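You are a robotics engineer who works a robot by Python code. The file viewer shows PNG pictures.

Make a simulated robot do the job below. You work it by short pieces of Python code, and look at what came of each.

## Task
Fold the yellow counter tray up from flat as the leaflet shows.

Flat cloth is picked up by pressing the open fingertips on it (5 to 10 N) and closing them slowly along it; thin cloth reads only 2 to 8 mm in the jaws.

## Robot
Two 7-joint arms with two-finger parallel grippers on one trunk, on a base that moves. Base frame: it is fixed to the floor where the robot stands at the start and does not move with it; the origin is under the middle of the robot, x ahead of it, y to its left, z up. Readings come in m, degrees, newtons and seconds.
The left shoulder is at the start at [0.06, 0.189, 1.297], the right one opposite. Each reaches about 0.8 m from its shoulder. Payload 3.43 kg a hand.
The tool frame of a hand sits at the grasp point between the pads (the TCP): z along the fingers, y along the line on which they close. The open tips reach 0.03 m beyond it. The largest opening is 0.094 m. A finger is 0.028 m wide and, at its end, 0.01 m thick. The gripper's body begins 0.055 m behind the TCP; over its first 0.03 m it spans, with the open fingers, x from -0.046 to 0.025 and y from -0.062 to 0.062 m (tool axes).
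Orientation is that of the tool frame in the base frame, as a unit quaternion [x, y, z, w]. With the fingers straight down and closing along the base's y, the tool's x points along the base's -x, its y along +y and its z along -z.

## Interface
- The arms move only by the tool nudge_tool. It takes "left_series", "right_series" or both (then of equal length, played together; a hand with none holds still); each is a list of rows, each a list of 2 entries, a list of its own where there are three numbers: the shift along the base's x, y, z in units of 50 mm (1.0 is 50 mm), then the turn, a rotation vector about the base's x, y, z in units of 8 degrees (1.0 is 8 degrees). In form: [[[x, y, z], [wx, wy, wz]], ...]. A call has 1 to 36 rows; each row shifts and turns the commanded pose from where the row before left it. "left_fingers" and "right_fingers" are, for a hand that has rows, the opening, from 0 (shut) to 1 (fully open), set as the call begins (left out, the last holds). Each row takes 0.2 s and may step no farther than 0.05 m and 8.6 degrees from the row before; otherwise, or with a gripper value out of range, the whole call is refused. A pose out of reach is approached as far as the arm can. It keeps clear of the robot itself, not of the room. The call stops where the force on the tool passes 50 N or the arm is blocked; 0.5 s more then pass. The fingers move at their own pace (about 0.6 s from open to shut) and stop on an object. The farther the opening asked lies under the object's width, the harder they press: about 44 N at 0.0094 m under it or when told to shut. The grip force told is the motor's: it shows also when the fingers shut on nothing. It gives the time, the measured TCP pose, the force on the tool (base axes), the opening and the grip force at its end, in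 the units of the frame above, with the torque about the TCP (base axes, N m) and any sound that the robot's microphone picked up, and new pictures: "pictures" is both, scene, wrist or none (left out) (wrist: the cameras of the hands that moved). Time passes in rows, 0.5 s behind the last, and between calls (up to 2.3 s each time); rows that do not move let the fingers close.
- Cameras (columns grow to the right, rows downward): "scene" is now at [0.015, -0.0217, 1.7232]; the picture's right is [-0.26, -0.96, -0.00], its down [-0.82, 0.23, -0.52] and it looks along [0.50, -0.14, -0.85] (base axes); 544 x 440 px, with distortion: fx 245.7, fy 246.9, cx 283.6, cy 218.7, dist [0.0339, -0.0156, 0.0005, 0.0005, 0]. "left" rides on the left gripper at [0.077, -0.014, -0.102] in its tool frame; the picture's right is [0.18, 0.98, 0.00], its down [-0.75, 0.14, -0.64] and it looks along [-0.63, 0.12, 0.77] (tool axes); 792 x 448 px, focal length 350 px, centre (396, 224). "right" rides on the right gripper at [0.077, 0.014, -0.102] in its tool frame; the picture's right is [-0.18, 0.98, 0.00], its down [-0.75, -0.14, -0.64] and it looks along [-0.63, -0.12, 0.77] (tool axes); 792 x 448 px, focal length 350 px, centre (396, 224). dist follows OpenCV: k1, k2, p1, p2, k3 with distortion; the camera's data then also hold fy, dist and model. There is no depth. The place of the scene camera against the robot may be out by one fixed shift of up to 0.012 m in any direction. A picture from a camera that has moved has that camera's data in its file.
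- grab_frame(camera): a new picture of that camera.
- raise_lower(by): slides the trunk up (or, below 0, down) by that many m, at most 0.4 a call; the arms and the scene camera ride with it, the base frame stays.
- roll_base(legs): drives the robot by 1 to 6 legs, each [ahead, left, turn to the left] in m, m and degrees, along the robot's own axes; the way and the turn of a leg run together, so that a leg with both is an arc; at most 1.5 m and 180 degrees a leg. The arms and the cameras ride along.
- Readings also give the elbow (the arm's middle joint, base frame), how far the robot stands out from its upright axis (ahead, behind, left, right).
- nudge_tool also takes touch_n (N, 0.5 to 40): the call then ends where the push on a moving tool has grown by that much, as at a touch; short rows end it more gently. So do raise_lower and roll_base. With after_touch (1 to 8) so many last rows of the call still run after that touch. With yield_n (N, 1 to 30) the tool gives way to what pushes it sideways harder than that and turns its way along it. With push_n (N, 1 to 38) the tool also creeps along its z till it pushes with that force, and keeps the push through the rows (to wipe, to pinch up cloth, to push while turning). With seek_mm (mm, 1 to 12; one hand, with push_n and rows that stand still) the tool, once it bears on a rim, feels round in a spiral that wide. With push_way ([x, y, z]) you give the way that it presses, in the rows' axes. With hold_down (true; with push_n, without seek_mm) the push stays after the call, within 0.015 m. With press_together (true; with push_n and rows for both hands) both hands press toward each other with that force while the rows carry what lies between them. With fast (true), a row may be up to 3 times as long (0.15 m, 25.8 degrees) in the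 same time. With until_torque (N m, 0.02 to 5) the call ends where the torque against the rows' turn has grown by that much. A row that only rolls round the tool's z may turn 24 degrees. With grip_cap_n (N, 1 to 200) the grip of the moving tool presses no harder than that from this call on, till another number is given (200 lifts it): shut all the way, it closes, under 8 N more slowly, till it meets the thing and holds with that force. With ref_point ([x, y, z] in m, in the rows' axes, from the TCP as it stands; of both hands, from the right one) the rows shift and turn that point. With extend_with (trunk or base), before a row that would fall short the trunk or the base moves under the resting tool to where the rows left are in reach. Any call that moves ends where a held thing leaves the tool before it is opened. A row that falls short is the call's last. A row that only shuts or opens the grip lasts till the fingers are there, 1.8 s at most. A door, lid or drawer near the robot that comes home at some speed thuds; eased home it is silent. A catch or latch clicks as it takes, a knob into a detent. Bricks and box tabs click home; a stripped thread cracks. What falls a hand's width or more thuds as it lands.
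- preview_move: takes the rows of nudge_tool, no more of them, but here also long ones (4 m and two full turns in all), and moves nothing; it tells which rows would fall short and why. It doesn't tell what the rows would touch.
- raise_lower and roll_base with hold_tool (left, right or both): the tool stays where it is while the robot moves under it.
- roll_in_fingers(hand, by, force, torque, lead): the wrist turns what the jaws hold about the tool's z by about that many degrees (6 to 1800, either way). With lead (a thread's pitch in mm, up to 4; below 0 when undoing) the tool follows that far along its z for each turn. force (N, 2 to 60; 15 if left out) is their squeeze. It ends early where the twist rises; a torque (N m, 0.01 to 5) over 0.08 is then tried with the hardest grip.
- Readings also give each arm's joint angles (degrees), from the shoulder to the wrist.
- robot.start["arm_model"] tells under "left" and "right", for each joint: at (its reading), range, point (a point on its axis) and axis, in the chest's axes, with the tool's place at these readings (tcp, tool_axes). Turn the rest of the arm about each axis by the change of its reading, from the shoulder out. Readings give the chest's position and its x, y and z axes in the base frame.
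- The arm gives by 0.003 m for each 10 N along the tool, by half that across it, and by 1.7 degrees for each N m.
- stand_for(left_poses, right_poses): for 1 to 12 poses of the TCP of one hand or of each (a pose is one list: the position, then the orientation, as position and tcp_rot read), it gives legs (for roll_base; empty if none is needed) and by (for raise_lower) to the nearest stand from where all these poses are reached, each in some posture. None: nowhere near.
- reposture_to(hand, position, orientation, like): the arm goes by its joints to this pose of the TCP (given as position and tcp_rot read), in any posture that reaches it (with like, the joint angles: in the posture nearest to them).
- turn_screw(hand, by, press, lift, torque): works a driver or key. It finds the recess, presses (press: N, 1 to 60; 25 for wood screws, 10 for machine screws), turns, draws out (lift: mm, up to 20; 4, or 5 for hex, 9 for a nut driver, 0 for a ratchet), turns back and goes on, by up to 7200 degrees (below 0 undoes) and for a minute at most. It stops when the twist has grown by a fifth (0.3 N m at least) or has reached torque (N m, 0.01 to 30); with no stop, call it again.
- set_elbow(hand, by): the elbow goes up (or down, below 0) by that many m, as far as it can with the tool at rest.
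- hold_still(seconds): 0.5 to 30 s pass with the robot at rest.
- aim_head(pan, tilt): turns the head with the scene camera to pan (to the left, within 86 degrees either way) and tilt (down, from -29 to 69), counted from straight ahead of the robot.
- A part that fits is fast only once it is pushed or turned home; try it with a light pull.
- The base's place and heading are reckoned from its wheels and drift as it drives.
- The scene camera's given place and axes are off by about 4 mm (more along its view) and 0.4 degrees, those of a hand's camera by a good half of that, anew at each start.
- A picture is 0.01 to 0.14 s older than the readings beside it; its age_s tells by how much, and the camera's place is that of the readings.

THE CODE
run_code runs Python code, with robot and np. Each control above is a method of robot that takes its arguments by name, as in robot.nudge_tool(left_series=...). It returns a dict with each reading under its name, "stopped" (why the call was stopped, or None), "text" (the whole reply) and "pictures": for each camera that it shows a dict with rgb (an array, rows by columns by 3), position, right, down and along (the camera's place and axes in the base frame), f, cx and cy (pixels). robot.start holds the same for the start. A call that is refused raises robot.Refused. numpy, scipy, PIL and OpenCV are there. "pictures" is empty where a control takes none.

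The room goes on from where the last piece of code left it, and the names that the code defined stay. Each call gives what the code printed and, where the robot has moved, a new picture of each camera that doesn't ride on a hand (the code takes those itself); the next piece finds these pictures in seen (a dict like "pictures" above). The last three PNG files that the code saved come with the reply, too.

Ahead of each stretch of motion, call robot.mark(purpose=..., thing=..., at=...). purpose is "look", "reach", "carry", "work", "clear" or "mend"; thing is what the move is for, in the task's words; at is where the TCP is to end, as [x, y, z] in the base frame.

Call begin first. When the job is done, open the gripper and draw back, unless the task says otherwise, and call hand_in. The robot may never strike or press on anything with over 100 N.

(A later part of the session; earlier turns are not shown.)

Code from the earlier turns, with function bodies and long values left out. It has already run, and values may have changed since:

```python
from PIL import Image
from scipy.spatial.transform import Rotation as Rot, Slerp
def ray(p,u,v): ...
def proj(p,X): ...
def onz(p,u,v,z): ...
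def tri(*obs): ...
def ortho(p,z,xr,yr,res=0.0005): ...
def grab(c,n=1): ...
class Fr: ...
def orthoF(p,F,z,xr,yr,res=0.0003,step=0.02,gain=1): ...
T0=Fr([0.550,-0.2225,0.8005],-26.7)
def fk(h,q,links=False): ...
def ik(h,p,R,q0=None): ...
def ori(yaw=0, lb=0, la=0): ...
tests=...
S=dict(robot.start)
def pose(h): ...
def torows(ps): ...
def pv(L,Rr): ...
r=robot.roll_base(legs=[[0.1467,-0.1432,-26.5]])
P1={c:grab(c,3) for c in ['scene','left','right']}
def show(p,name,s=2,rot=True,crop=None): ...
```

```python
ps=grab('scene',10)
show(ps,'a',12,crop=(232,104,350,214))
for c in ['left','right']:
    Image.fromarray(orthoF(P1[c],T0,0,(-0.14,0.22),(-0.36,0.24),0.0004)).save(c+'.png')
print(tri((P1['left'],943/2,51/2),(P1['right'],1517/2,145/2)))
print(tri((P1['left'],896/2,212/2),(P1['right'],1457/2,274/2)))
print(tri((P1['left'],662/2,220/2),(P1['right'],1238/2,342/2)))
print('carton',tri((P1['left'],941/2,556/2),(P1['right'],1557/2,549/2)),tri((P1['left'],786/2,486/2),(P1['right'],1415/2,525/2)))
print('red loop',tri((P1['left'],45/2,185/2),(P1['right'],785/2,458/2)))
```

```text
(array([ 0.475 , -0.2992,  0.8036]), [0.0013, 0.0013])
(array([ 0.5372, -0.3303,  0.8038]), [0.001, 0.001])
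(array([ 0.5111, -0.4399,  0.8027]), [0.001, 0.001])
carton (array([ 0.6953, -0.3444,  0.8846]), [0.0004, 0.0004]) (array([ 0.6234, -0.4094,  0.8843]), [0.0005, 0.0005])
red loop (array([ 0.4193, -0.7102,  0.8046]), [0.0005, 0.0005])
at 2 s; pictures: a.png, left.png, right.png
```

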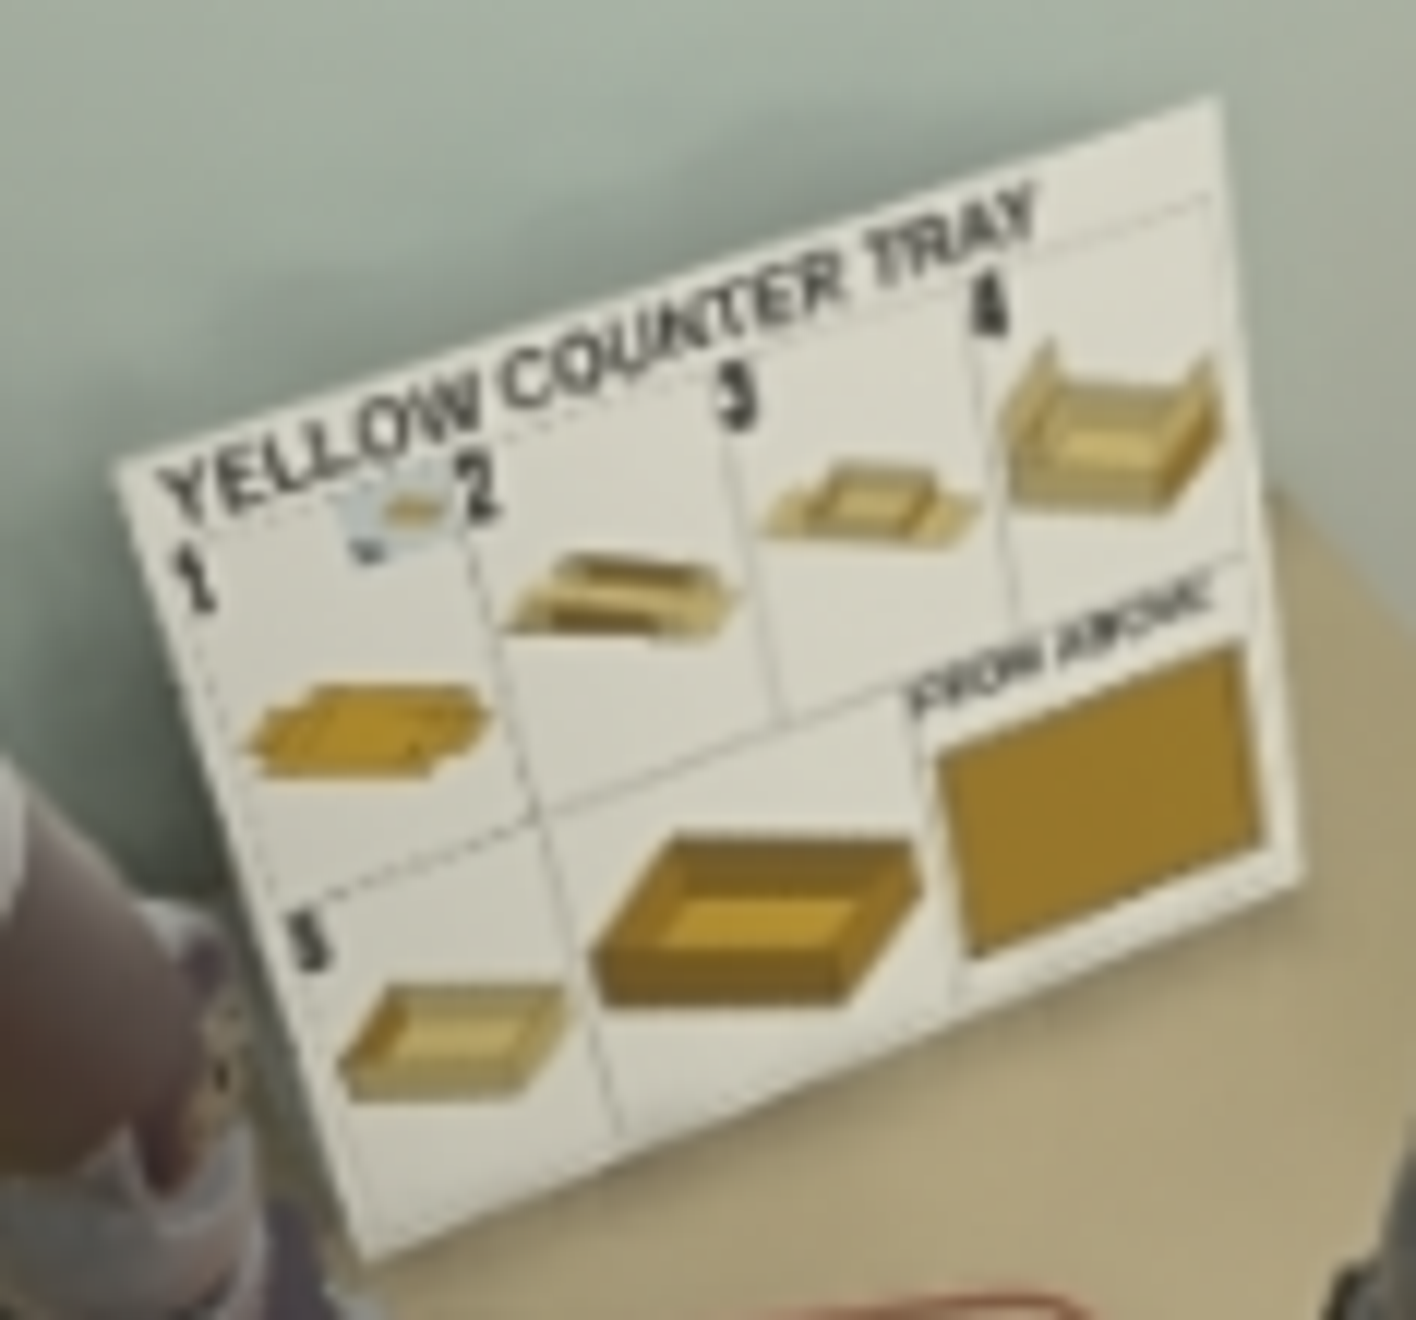

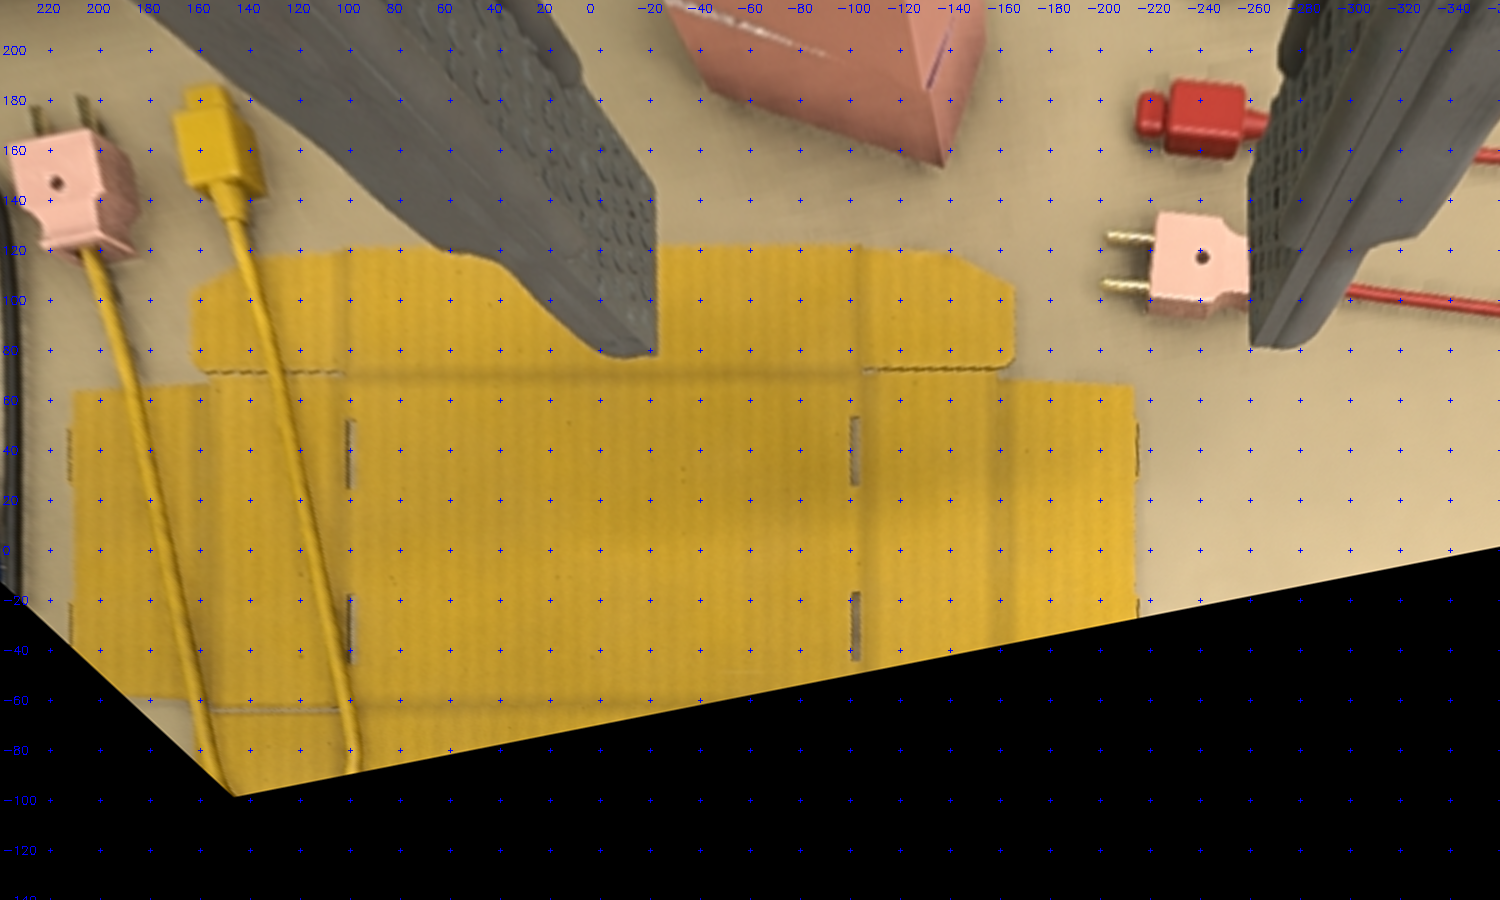

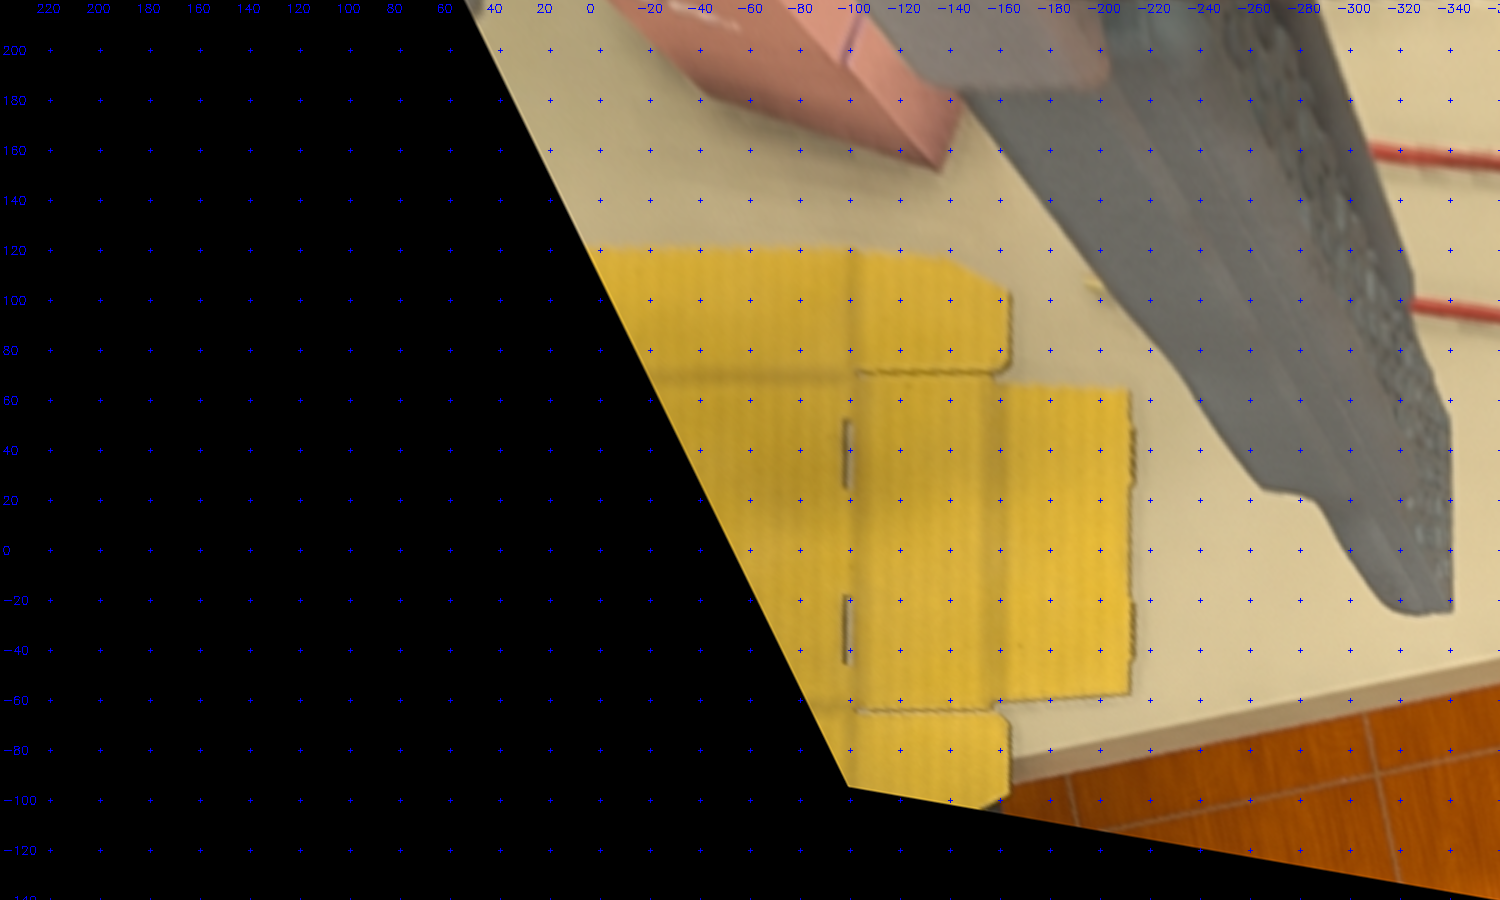

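```python
from scipy.ndimage import gaussian_filter1d
def dense(keys,blend=0.08,vs=0.04,ws=7.5):
    # keys: list of (pos,Rot); returns function of s in 0..1 and the length in rows
    L=[max(np.linalg.norm(b[0]-a[0])/vs,np.degrees((b[1]*a[1].inv()).magnitude())/ws,1e-4) for a,b in zip(keys[:-1],keys[1:])]
    t=np.r_[0,np.cumsum(L)]; tot=t[-1]; t/=tot
    s=np.linspace(0,1,201); Pp=np.stack([np.interp(s,t,[k[0][i] for k in keys]) for i in range(3)],1)
    if blend and len(keys)>2:
        ext=np.r_[2*Pp[0]-Pp[:0:-1],Pp,2*Pp[-1]-Pp[-2::-1]]
        Pp=gaussian_filter1d(ext,min(blend,0.35/tot)*200,axis=0)[200:401]
    sl=Slerp(t,Rot.concatenate([k[1] for k in keys]))
    return (lambda u:(np.array([np.interp(u,s,Pp[:,i]) for i in range(3)]),sl(min(max(u,0),1)))),tot
def ease(n):
    if n<=2: return np.linspace(0,1,n+1)
    w=np.ones(n); w[0]=0.55; w[-1]=0.45
    return np.r_[0,np.cumsum(w)]/w.sum()
def plan(left=None,right=None,vs=0.04,ws=7.5,n=None,blend=0.08):
    fs={h:dense([pose(h)]+k,blend,vs,ws) for h,k in (('left',left),('right',right)) if k}
    N=n or int(np.ceil(max(v[1] for v in fs.values())))+1
    return {h+'_series':torows([f(u) for u in ease(N)]) for h,(f,_) in fs.items()}
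def prev(pl):
    t=robot.preview_move(**pl)['text']; ok='every row' in t
    if not ok: print('PREVIEW:',t)
    return ok
def brief(r,hs=('left','right')):
    print('t',r['time'],'stopped:',r['stopped'])
    for h in hs:
        if h+'_position' not in r: continue
        p,R=pose(h)
        print(' ',h,'tcp',(T.l(p)*1000).round(1),'z',(T.R.inv()*R).apply([0,0,1]).round(3),'y',(T.R.inv()*R).apply([0,1,0]).round(3),'F',T.R.inv().apply(r[h+'_force']).round(1),'M',T.R.inv().apply(r[h+'_torque']).round(2),'w',r[h+'_gripper_width'],r[h+'_gripper_force'],'q',np.round(r[h+'_joint angles']))
    known=('time','left_','right_','trunk','robot x','stands','chest','head')
    for l in r['text'].split('\n'):
        if not l.startswith(known): print('  >',l)
def go(pl,check=True,**kw):
    if check and not prev(pl): raise RuntimeError('not in reach')
    r=robot.nudge_tool(**pl,**kw); S.update(r); brief(r); return r
def K(p,R): return (T.w(np.array(p,float)/1000),T.R*R)
def mark(purpose,thing,k): robot.mark(purpose=purpose,thing=thing,at=[round(float(x),4) for x in k[0]])
T=Fr(T0.w([0.004,-0.0005,0.0005]),-26.6)
kl=K([-30,135,150],ori(-35)); kr=K([18,-50,42],ori(90))
pl=plan(left=[K([10,60,205],ori(-17)),kl],right=[K([-10,-130,140],ori(62)),K([16,-56,70],ori(87)),kr])
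print(len(pl['left_series']),prev(pl))
mark('reach','yellow counter tray',kr)
r=go(pl,right_fingers=0.58)
show(grab('left'),'left',1.5);show(grab('right'),'right',1.5)
```

```text
15 True
t 6.3 stopped: None
  left tcp [-33.4 137.6 150.8] z [ 0.002 -0.004 -1.   ] y [ 0.576  0.818 -0.002] F [ 0.1 -0.3  1.8] M [-0.01  0.02  0.  ] w 0.094 0.1 q [ 17.  43.  32.  98.   0.   8. -53.]
  right tcp [ 17.7 -48.6  45. ] z [ 0.003 -0.002 -1.   ] y [-1.    -0.001 -0.003] F [0.9 0.8 0.9] M [ 0.02 -0.01  0.  ] w 0.0549 0.0 q [-38.  81.  14.  56.  -0.  29. -52.]
  > left joints allow a turn about the tool's z of: [120.0, -220.0]
  > right joints allow a turn about the tool's z of: [220.0, -120.0]
at 6 s; pictures: scene, left.png, right.png
```

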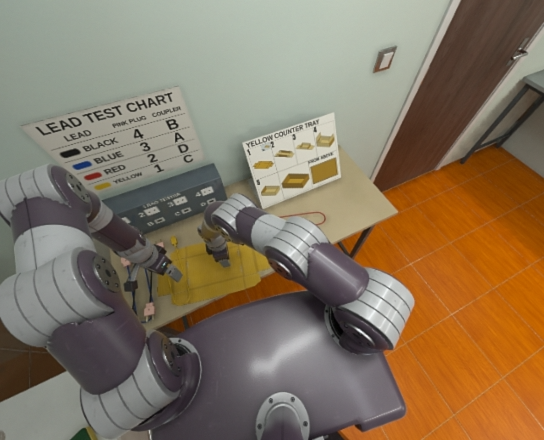

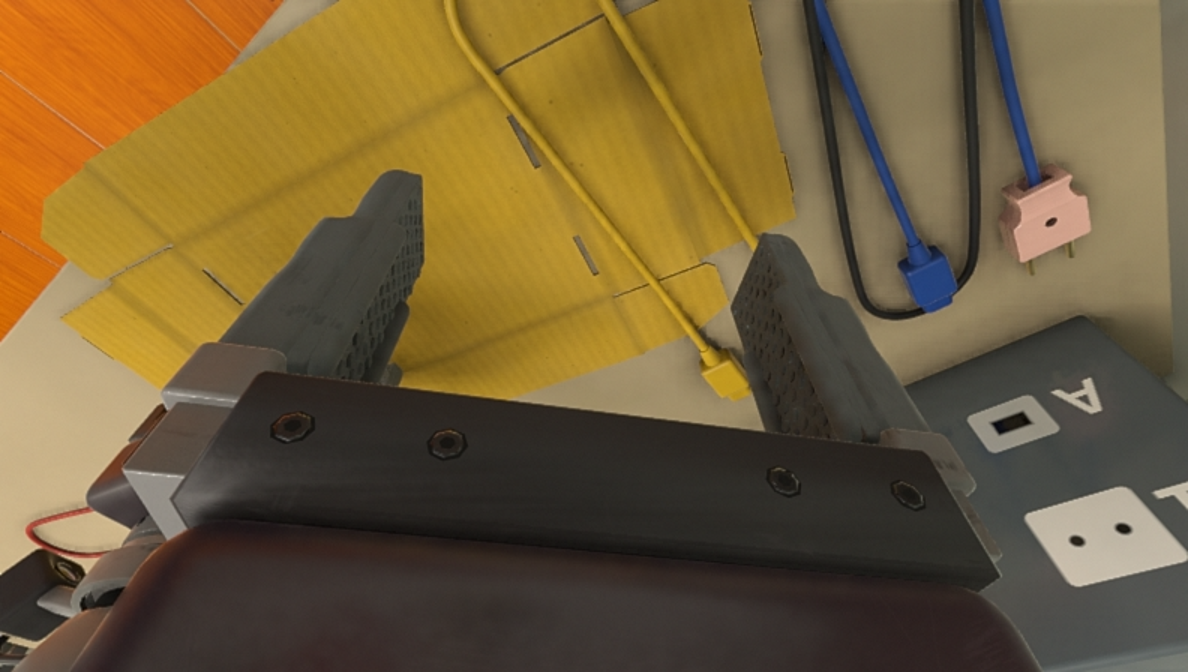

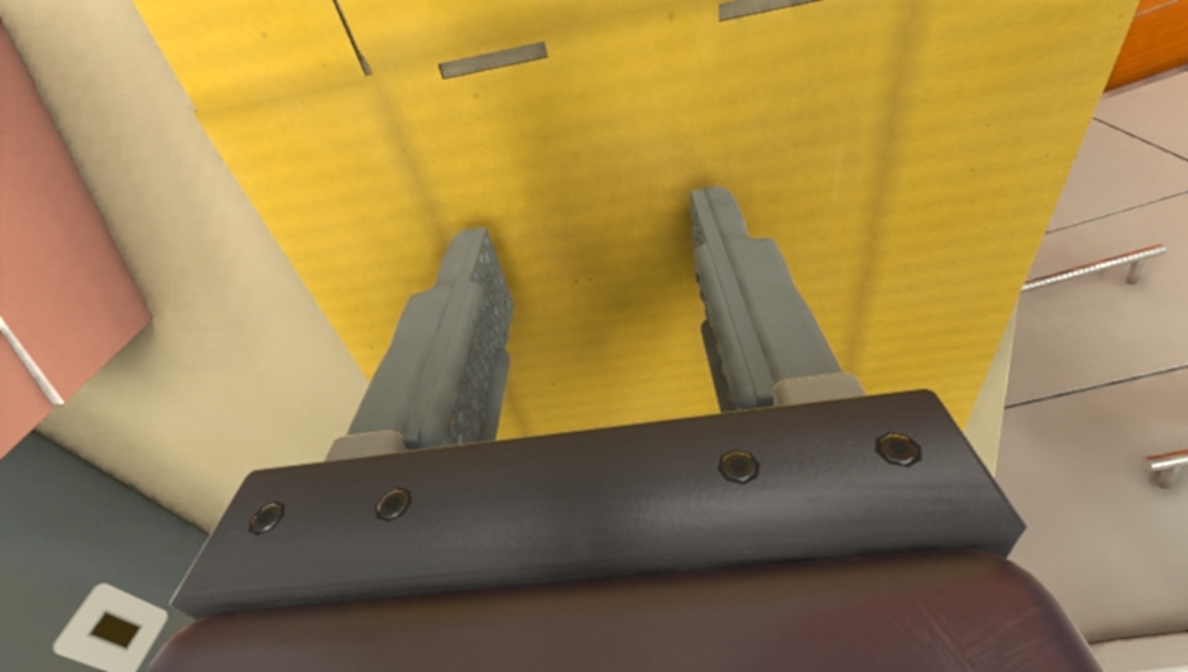

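```python
r=robot.grab_frame(camera='left'); print(r['text']); PL0=r['pictures']['left']
k=K([17.7,-48.6,24],ori(90))
mark('reach','yellow counter tray',K([17.7,-48.6,30],ori(90)))
r=go(plan(right=[k],n=6),touch_n=3)
```

```text
taken
t 8.0 stopped: stopped in row 6 (right hand): the force on the tool changed by as much as was asked; the commanded pose now lies on the row's line, as far along as the tool got
  left tcp [-33.1 137.9 150.5] z [ 0.002 -0.004 -1.   ] y [ 0.576  0.818 -0.002] F [-0.   0.3  0.3] M [ 0.04 -0.   -0.01] w 0.094 0.0 q [ 17.  43.  32.  98.   0.   8. -53.]
  right tcp [ 16.1 -47.4  31.2] z [ 0.002 -0.001 -1.   ] y [-1.    -0.001 -0.002] F [ 0.3 -1.   0.1] M [0.03 0.01 0.04] w 0.0549 0.1 q [-38.  84.  13.  53.  -0.  29. -52.]
  > right joints allow a turn about the tool's z of: [220.0, -120.0]
  > stopped in row 6 (right hand): the force on the tool changed by as much as was asked; the commanded pose now lies on the row's line, as far along as the tool got
at 8 s; pictures: scene
```

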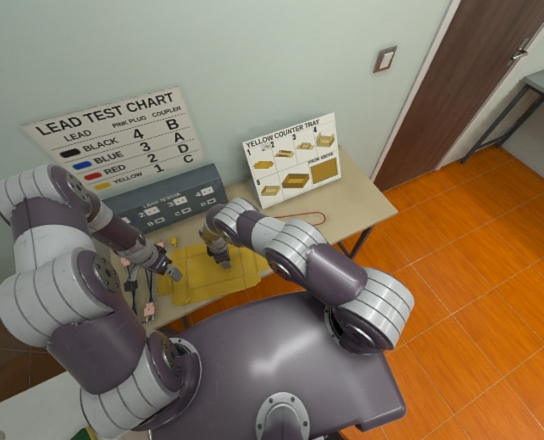

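```python
def rel(h,d,dR=None):
    p,R=pose(h); return (p+T.R.apply(np.array(d,float)/1000), R if dR is None else T.R*dR*T.R.inv()*R)
k=rel('right',[-16,-26,0]); mark('work','yellow counter tray',k)
r=go(plan(right=[k],n=5),push_n=6,hold_down=True)
PL1=grab('left',2)
a=orthoF(PL0,T,0.001,(-0.16,0.2),(-0.05,0.3),0.00045);b=orthoF(PL1,T,0.001,(-0.16,0.2),(-0.05,0.3),0.00045)
Image.fromarray(np.hstack([a,b])).save('a.png')
```

```text
t 9.5 stopped: None
  left tcp [-33.5 137.8 150.6] z [ 0.002 -0.004 -1.   ] y [ 0.576  0.818 -0.002] F [ 0.1 -0.6  0.8] M [-0.02 -0.02  0.01] w 0.094 0.0 q [ 17.  43.  32.  98.   0.   8. -53.]
  right tcp [  2.  -73.4  32. ] z [-0.001  0.003 -1.   ] y [-1.     0.001  0.001] F [0.  2.4 7.9] M [0.1 0.  0. ] w 0.0549 0.0 q [-36.  79.  18.  60.   0.  22. -53.]
  > right joints allow a turn about the tool's z of: [220.0, -110.0]
at 10 s; pictures: scene, a.png
```

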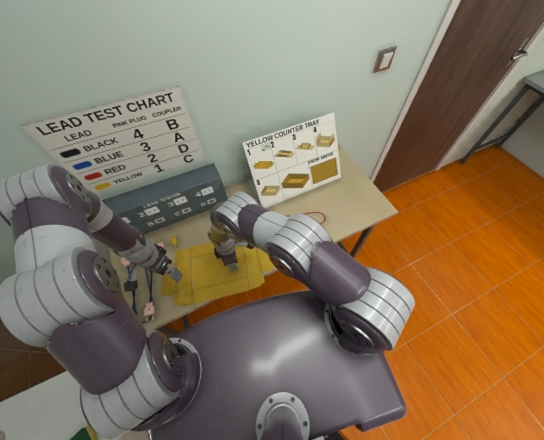

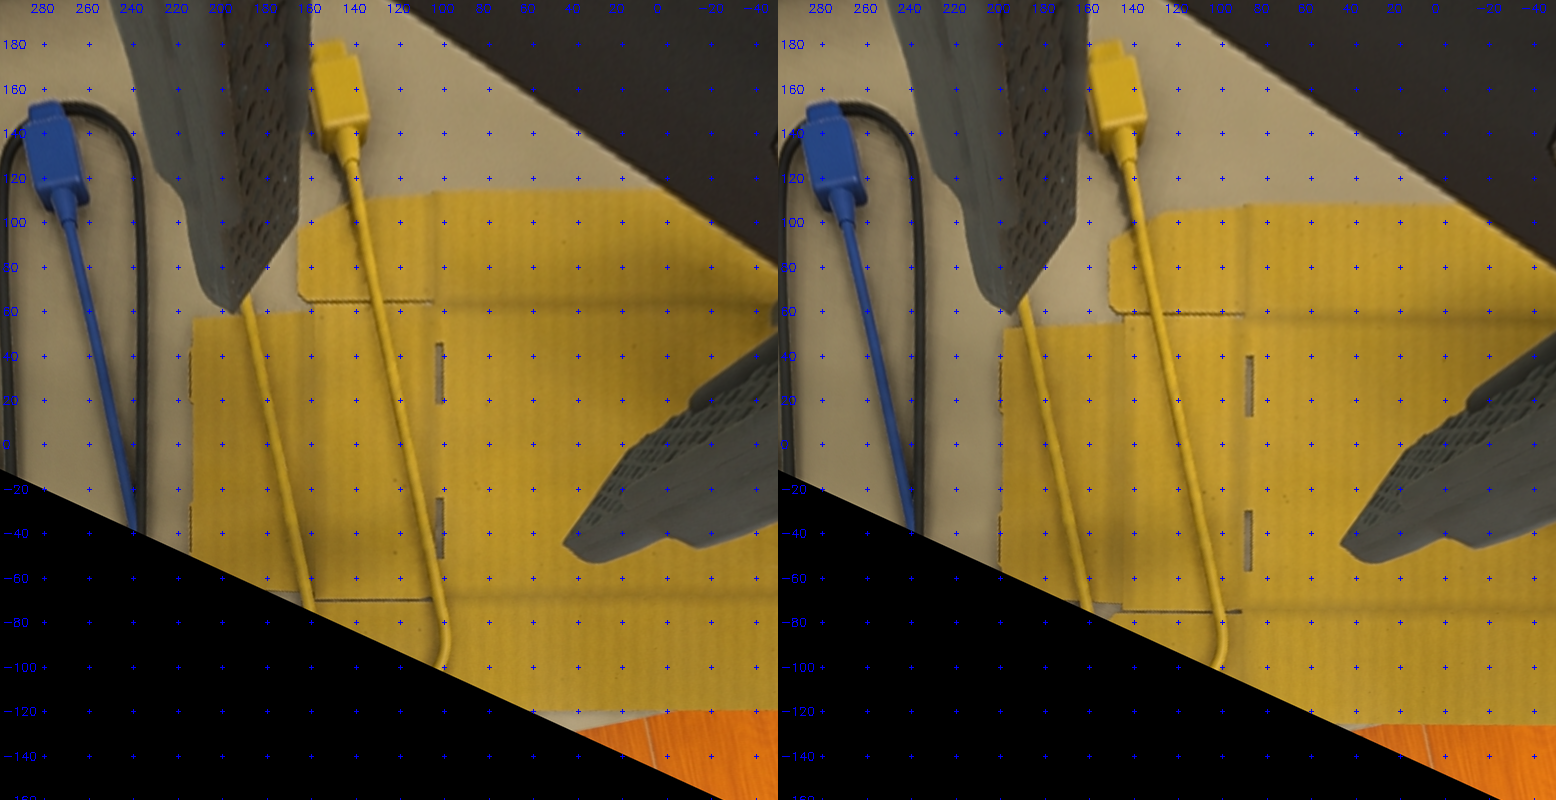

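```python
k=rel('right',[-32,-137,0]); mark('work','yellow counter tray',k)
r=go(plan(right=[rel('right',[-27,-28,0]),k],vs=0.016),push_n=6,hold_down=True)
PL2=grab('left',2);PR2=grab('right',2);PS2=grab('scene',4)
Image.fromarray(orthoF(PL2,T,0.001,(-0.2,0.2),(-0.38,0.3),0.00045)).save('left.png')
Image.fromarray(orthoF(PR2,T,0.001,(-0.2,0.2),(-0.38,0.3),0.00045)).save('right.png')
Image.fromarray(orthoF(PS2,T,0.001,(-0.2,0.2),(-0.38,0.3),0.00045)).save('scene.png')
```

```text
t 12.1 stopped: None
  left tcp [-33.5 137.7 150.6] z [ 0.002 -0.004 -1.   ] y [ 0.576  0.818 -0.002] F [ 0.4 -0.1 -0.4] M [ 0.02  0.   -0.01] w 0.094 0.1 q [ 17.  43.  32.  98.   1.   8. -53.]
  right tcp [ -30.7 -209.3   31.6] z [-0.001  0.003 -1.   ] y [-1.     0.001  0.001] F [0.1 2.3 5.5] M [ 0.03  0.05 -0.01] w 0.0551 0.0 q [-21.  66.  31.  79.   1.   3. -69.]
  > right joints allow a turn about the tool's z of: [360.0, -100.0]
at 12 s; pictures: scene, left.png, right.png, scene.png
```

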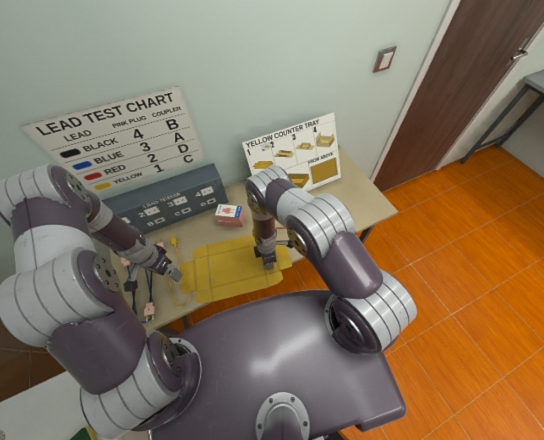

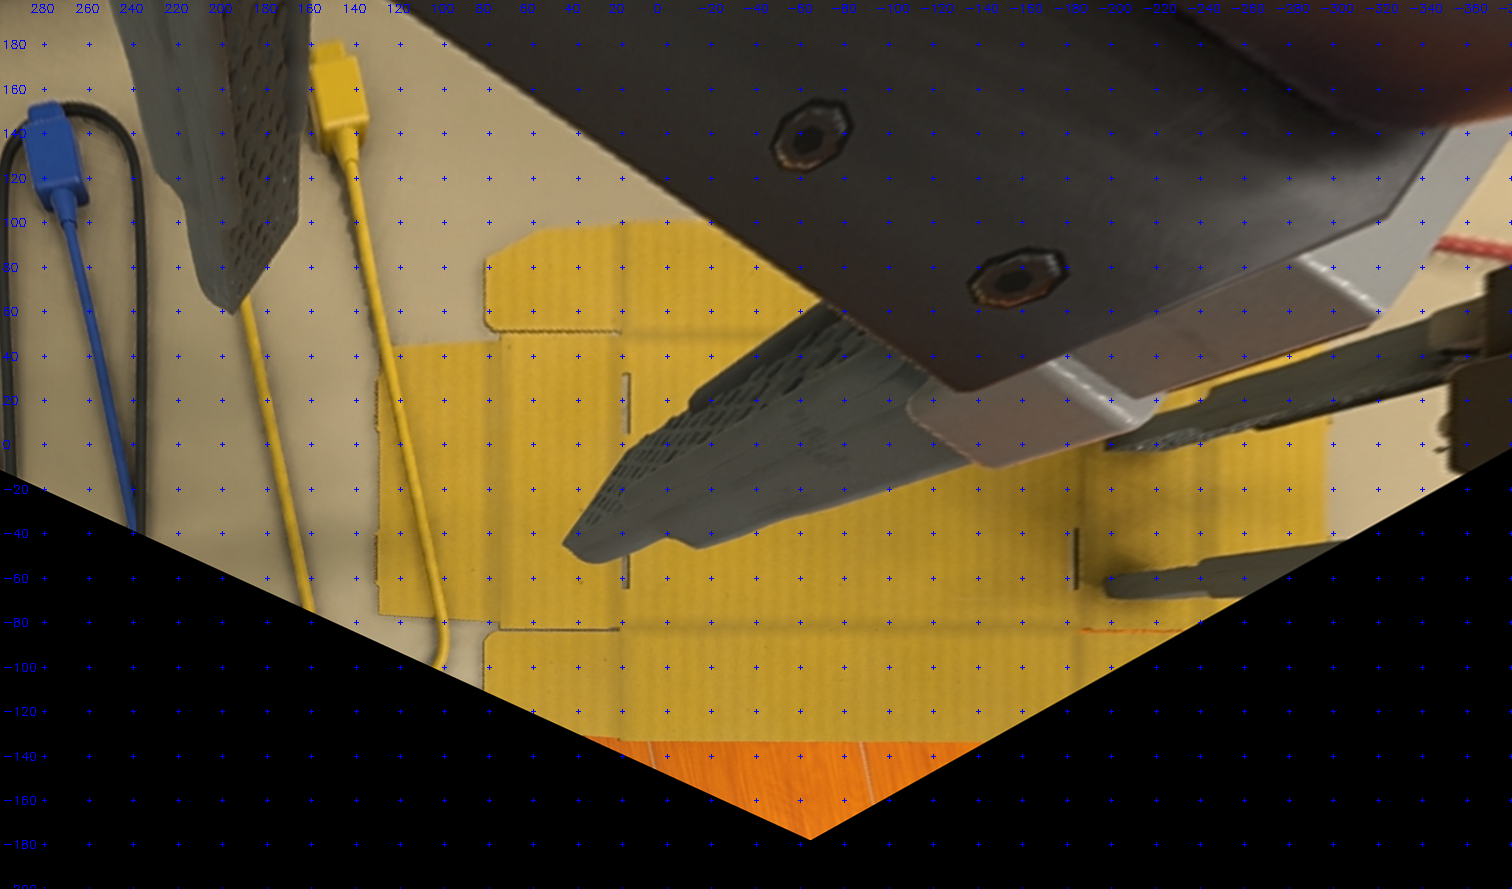

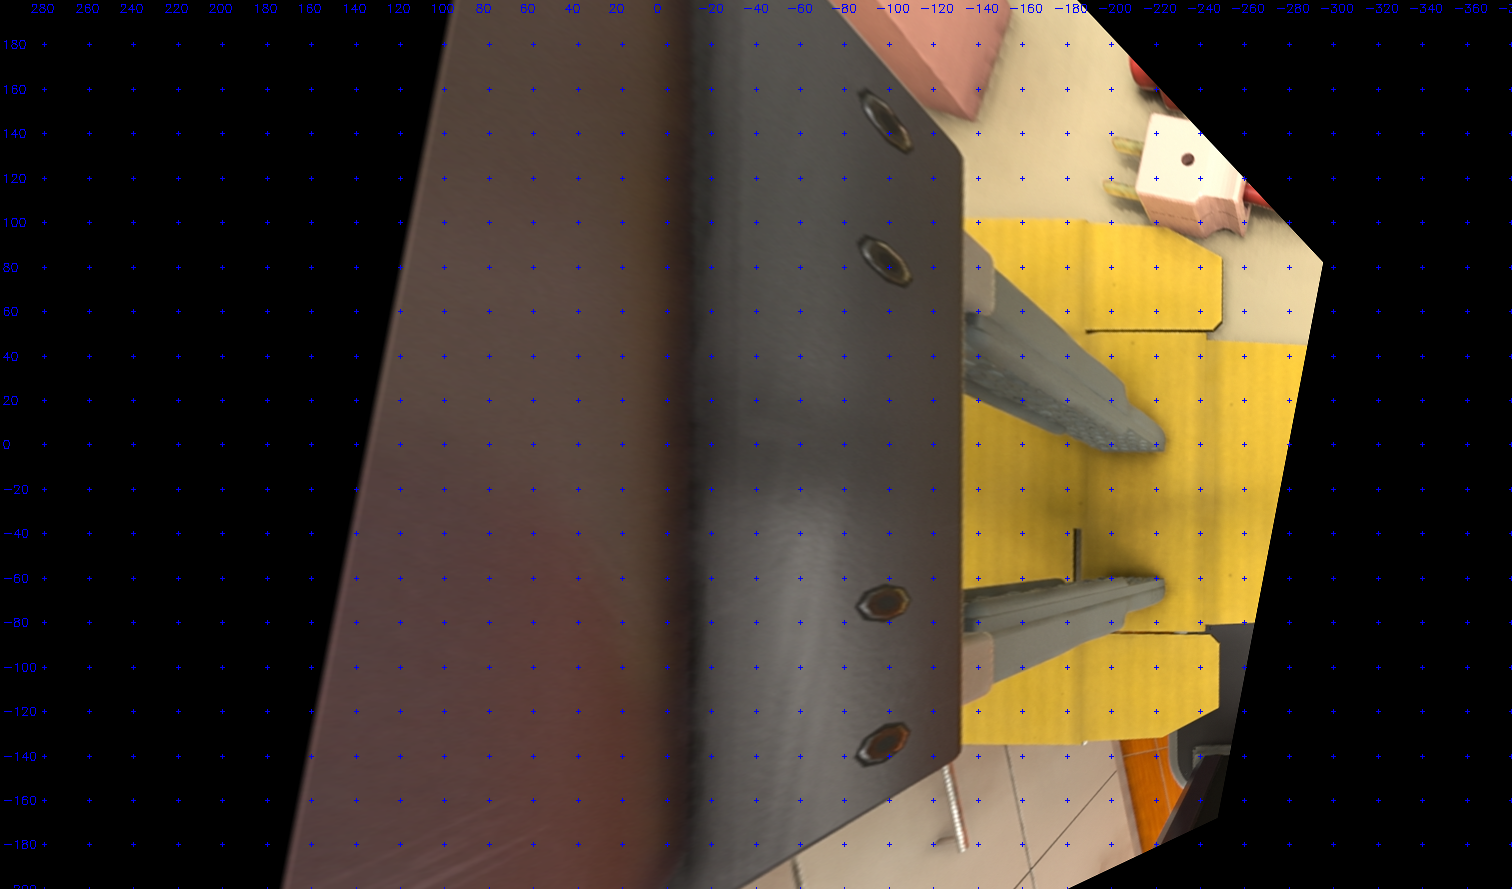

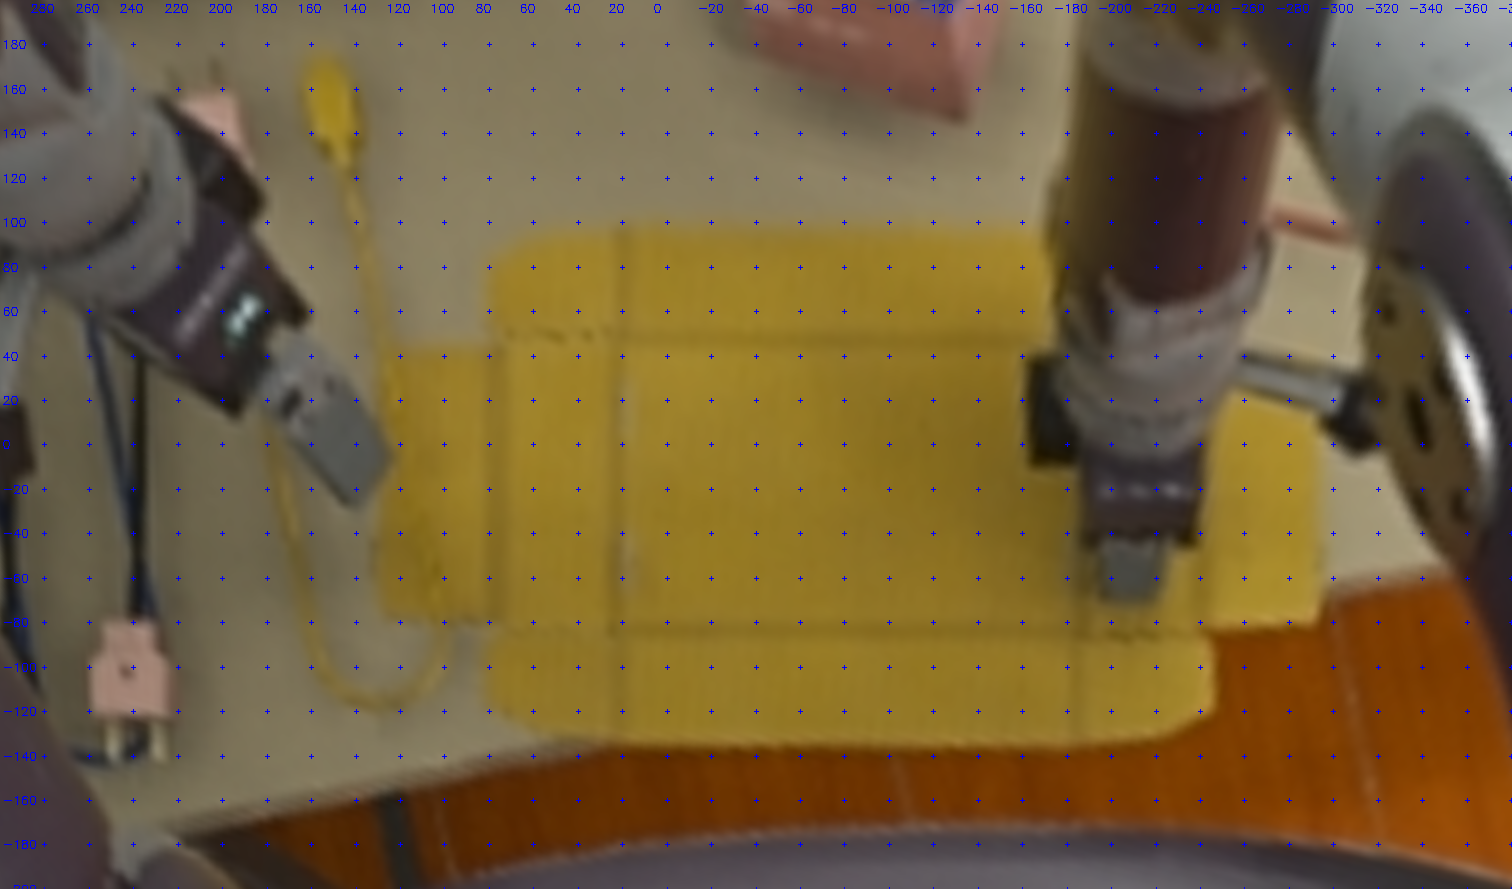

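```python
show(PR2,'right',2); show(PL2,'left',2)
```

```text
at 12 s; pictures: right.png, left.png
```

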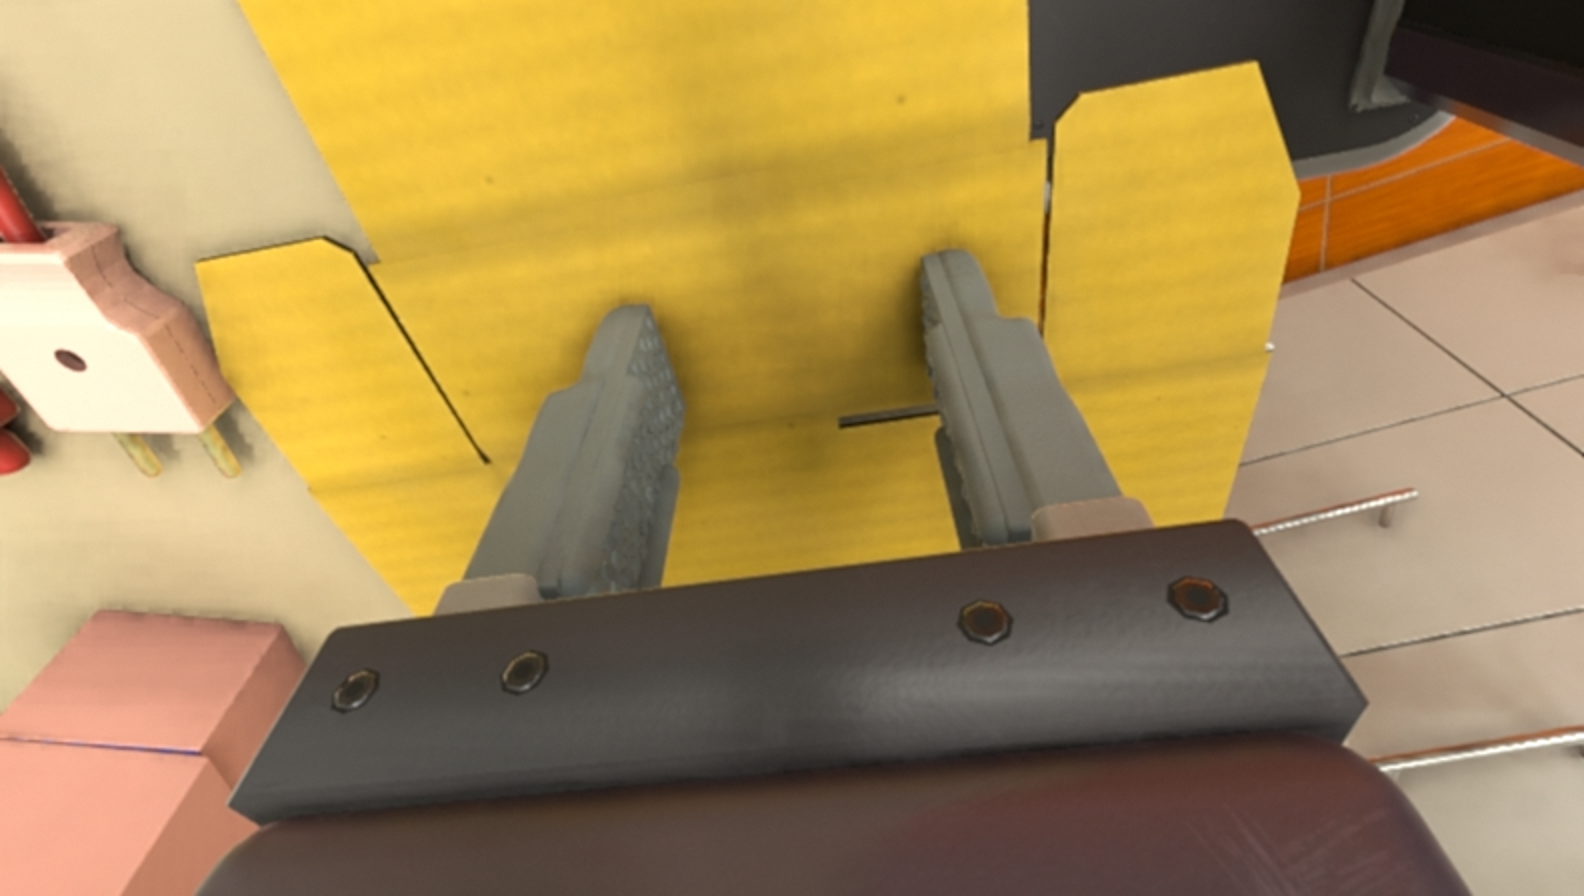

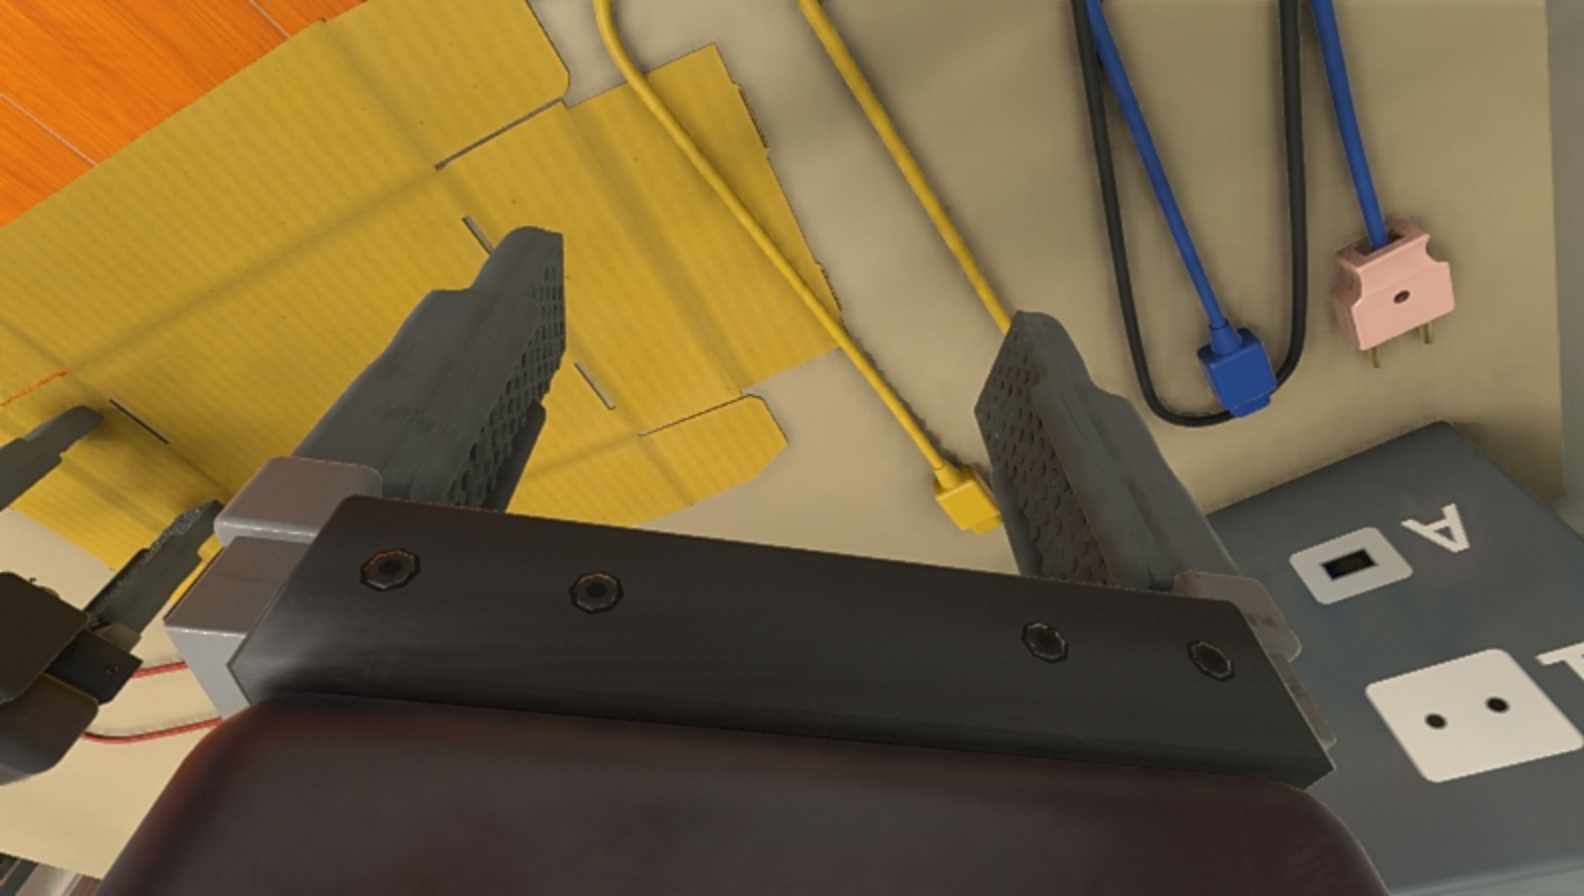

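```python
TA=T
T=Fr(TA.w([-0.0164,-0.0833,0.001]),-26.6)
def KP(p,R,off):
    return K(np.array(p,float)-R.apply(off),R)
print(ori(90).apply([0,1,0]),ori(-90).apply([1,0,0]))
RL=ori(-90,0,15); kl=KP([0,76,7],RL,[14,0,30])
Rn=ori(90,-20); tipA=[0,47,30]
kr=KP([-114,-55,-23],Rn,tipA)
pl=plan(left=[KP([-4,110,65],ori(-72,0,10),[14,0,30]),kl],right=[rel('right',[-4,3,22]),KP([-138,-58,22],Rn,tipA),KP([-127,-55,4],Rn,tipA),kr],vs=0.025,blend=0.04)
print(len(pl['left_series']))
mark('reach','near long wall of the yellow counter tray',kr)
r=go(pl,left_fingers=0.28,right_fingers=1.0)
show(grab('left'),'left',1.5);show(grab('right'),'right',1.5)
```

```text
[-1.  0.  0.] [-0.  1.  0.]
9
t 14.8 stopped: None
  left tcp [-1.1 69.6 40.9] z [ 0.    -0.256 -0.967] y [ 1. -0.  0.] F [-0.2  0.8  0.4] M [-0.03 -0.01 -0.01] w 0.026 0.0 q [  -0.   48.   69.   49.   48.   20. -137.]
  right tcp [-82.1 -56.5  19.1] z [ 0.344 -0.001 -0.939] y [-0.939 -0.004 -0.344] F [ 0.3 -0.2  0.1] M [-0.01 -0.02  0.01] w 0.0941 0.1 q [-46.  58.  55.  73.  38. -24. -80.]
  > left joints allow a turn about the tool's z of: [50.0, -360.0]
  > right joints allow a turn about the tool's z of: [120.0, -280.0]
at 15 s; pictures: scene, left.png, right.png
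```

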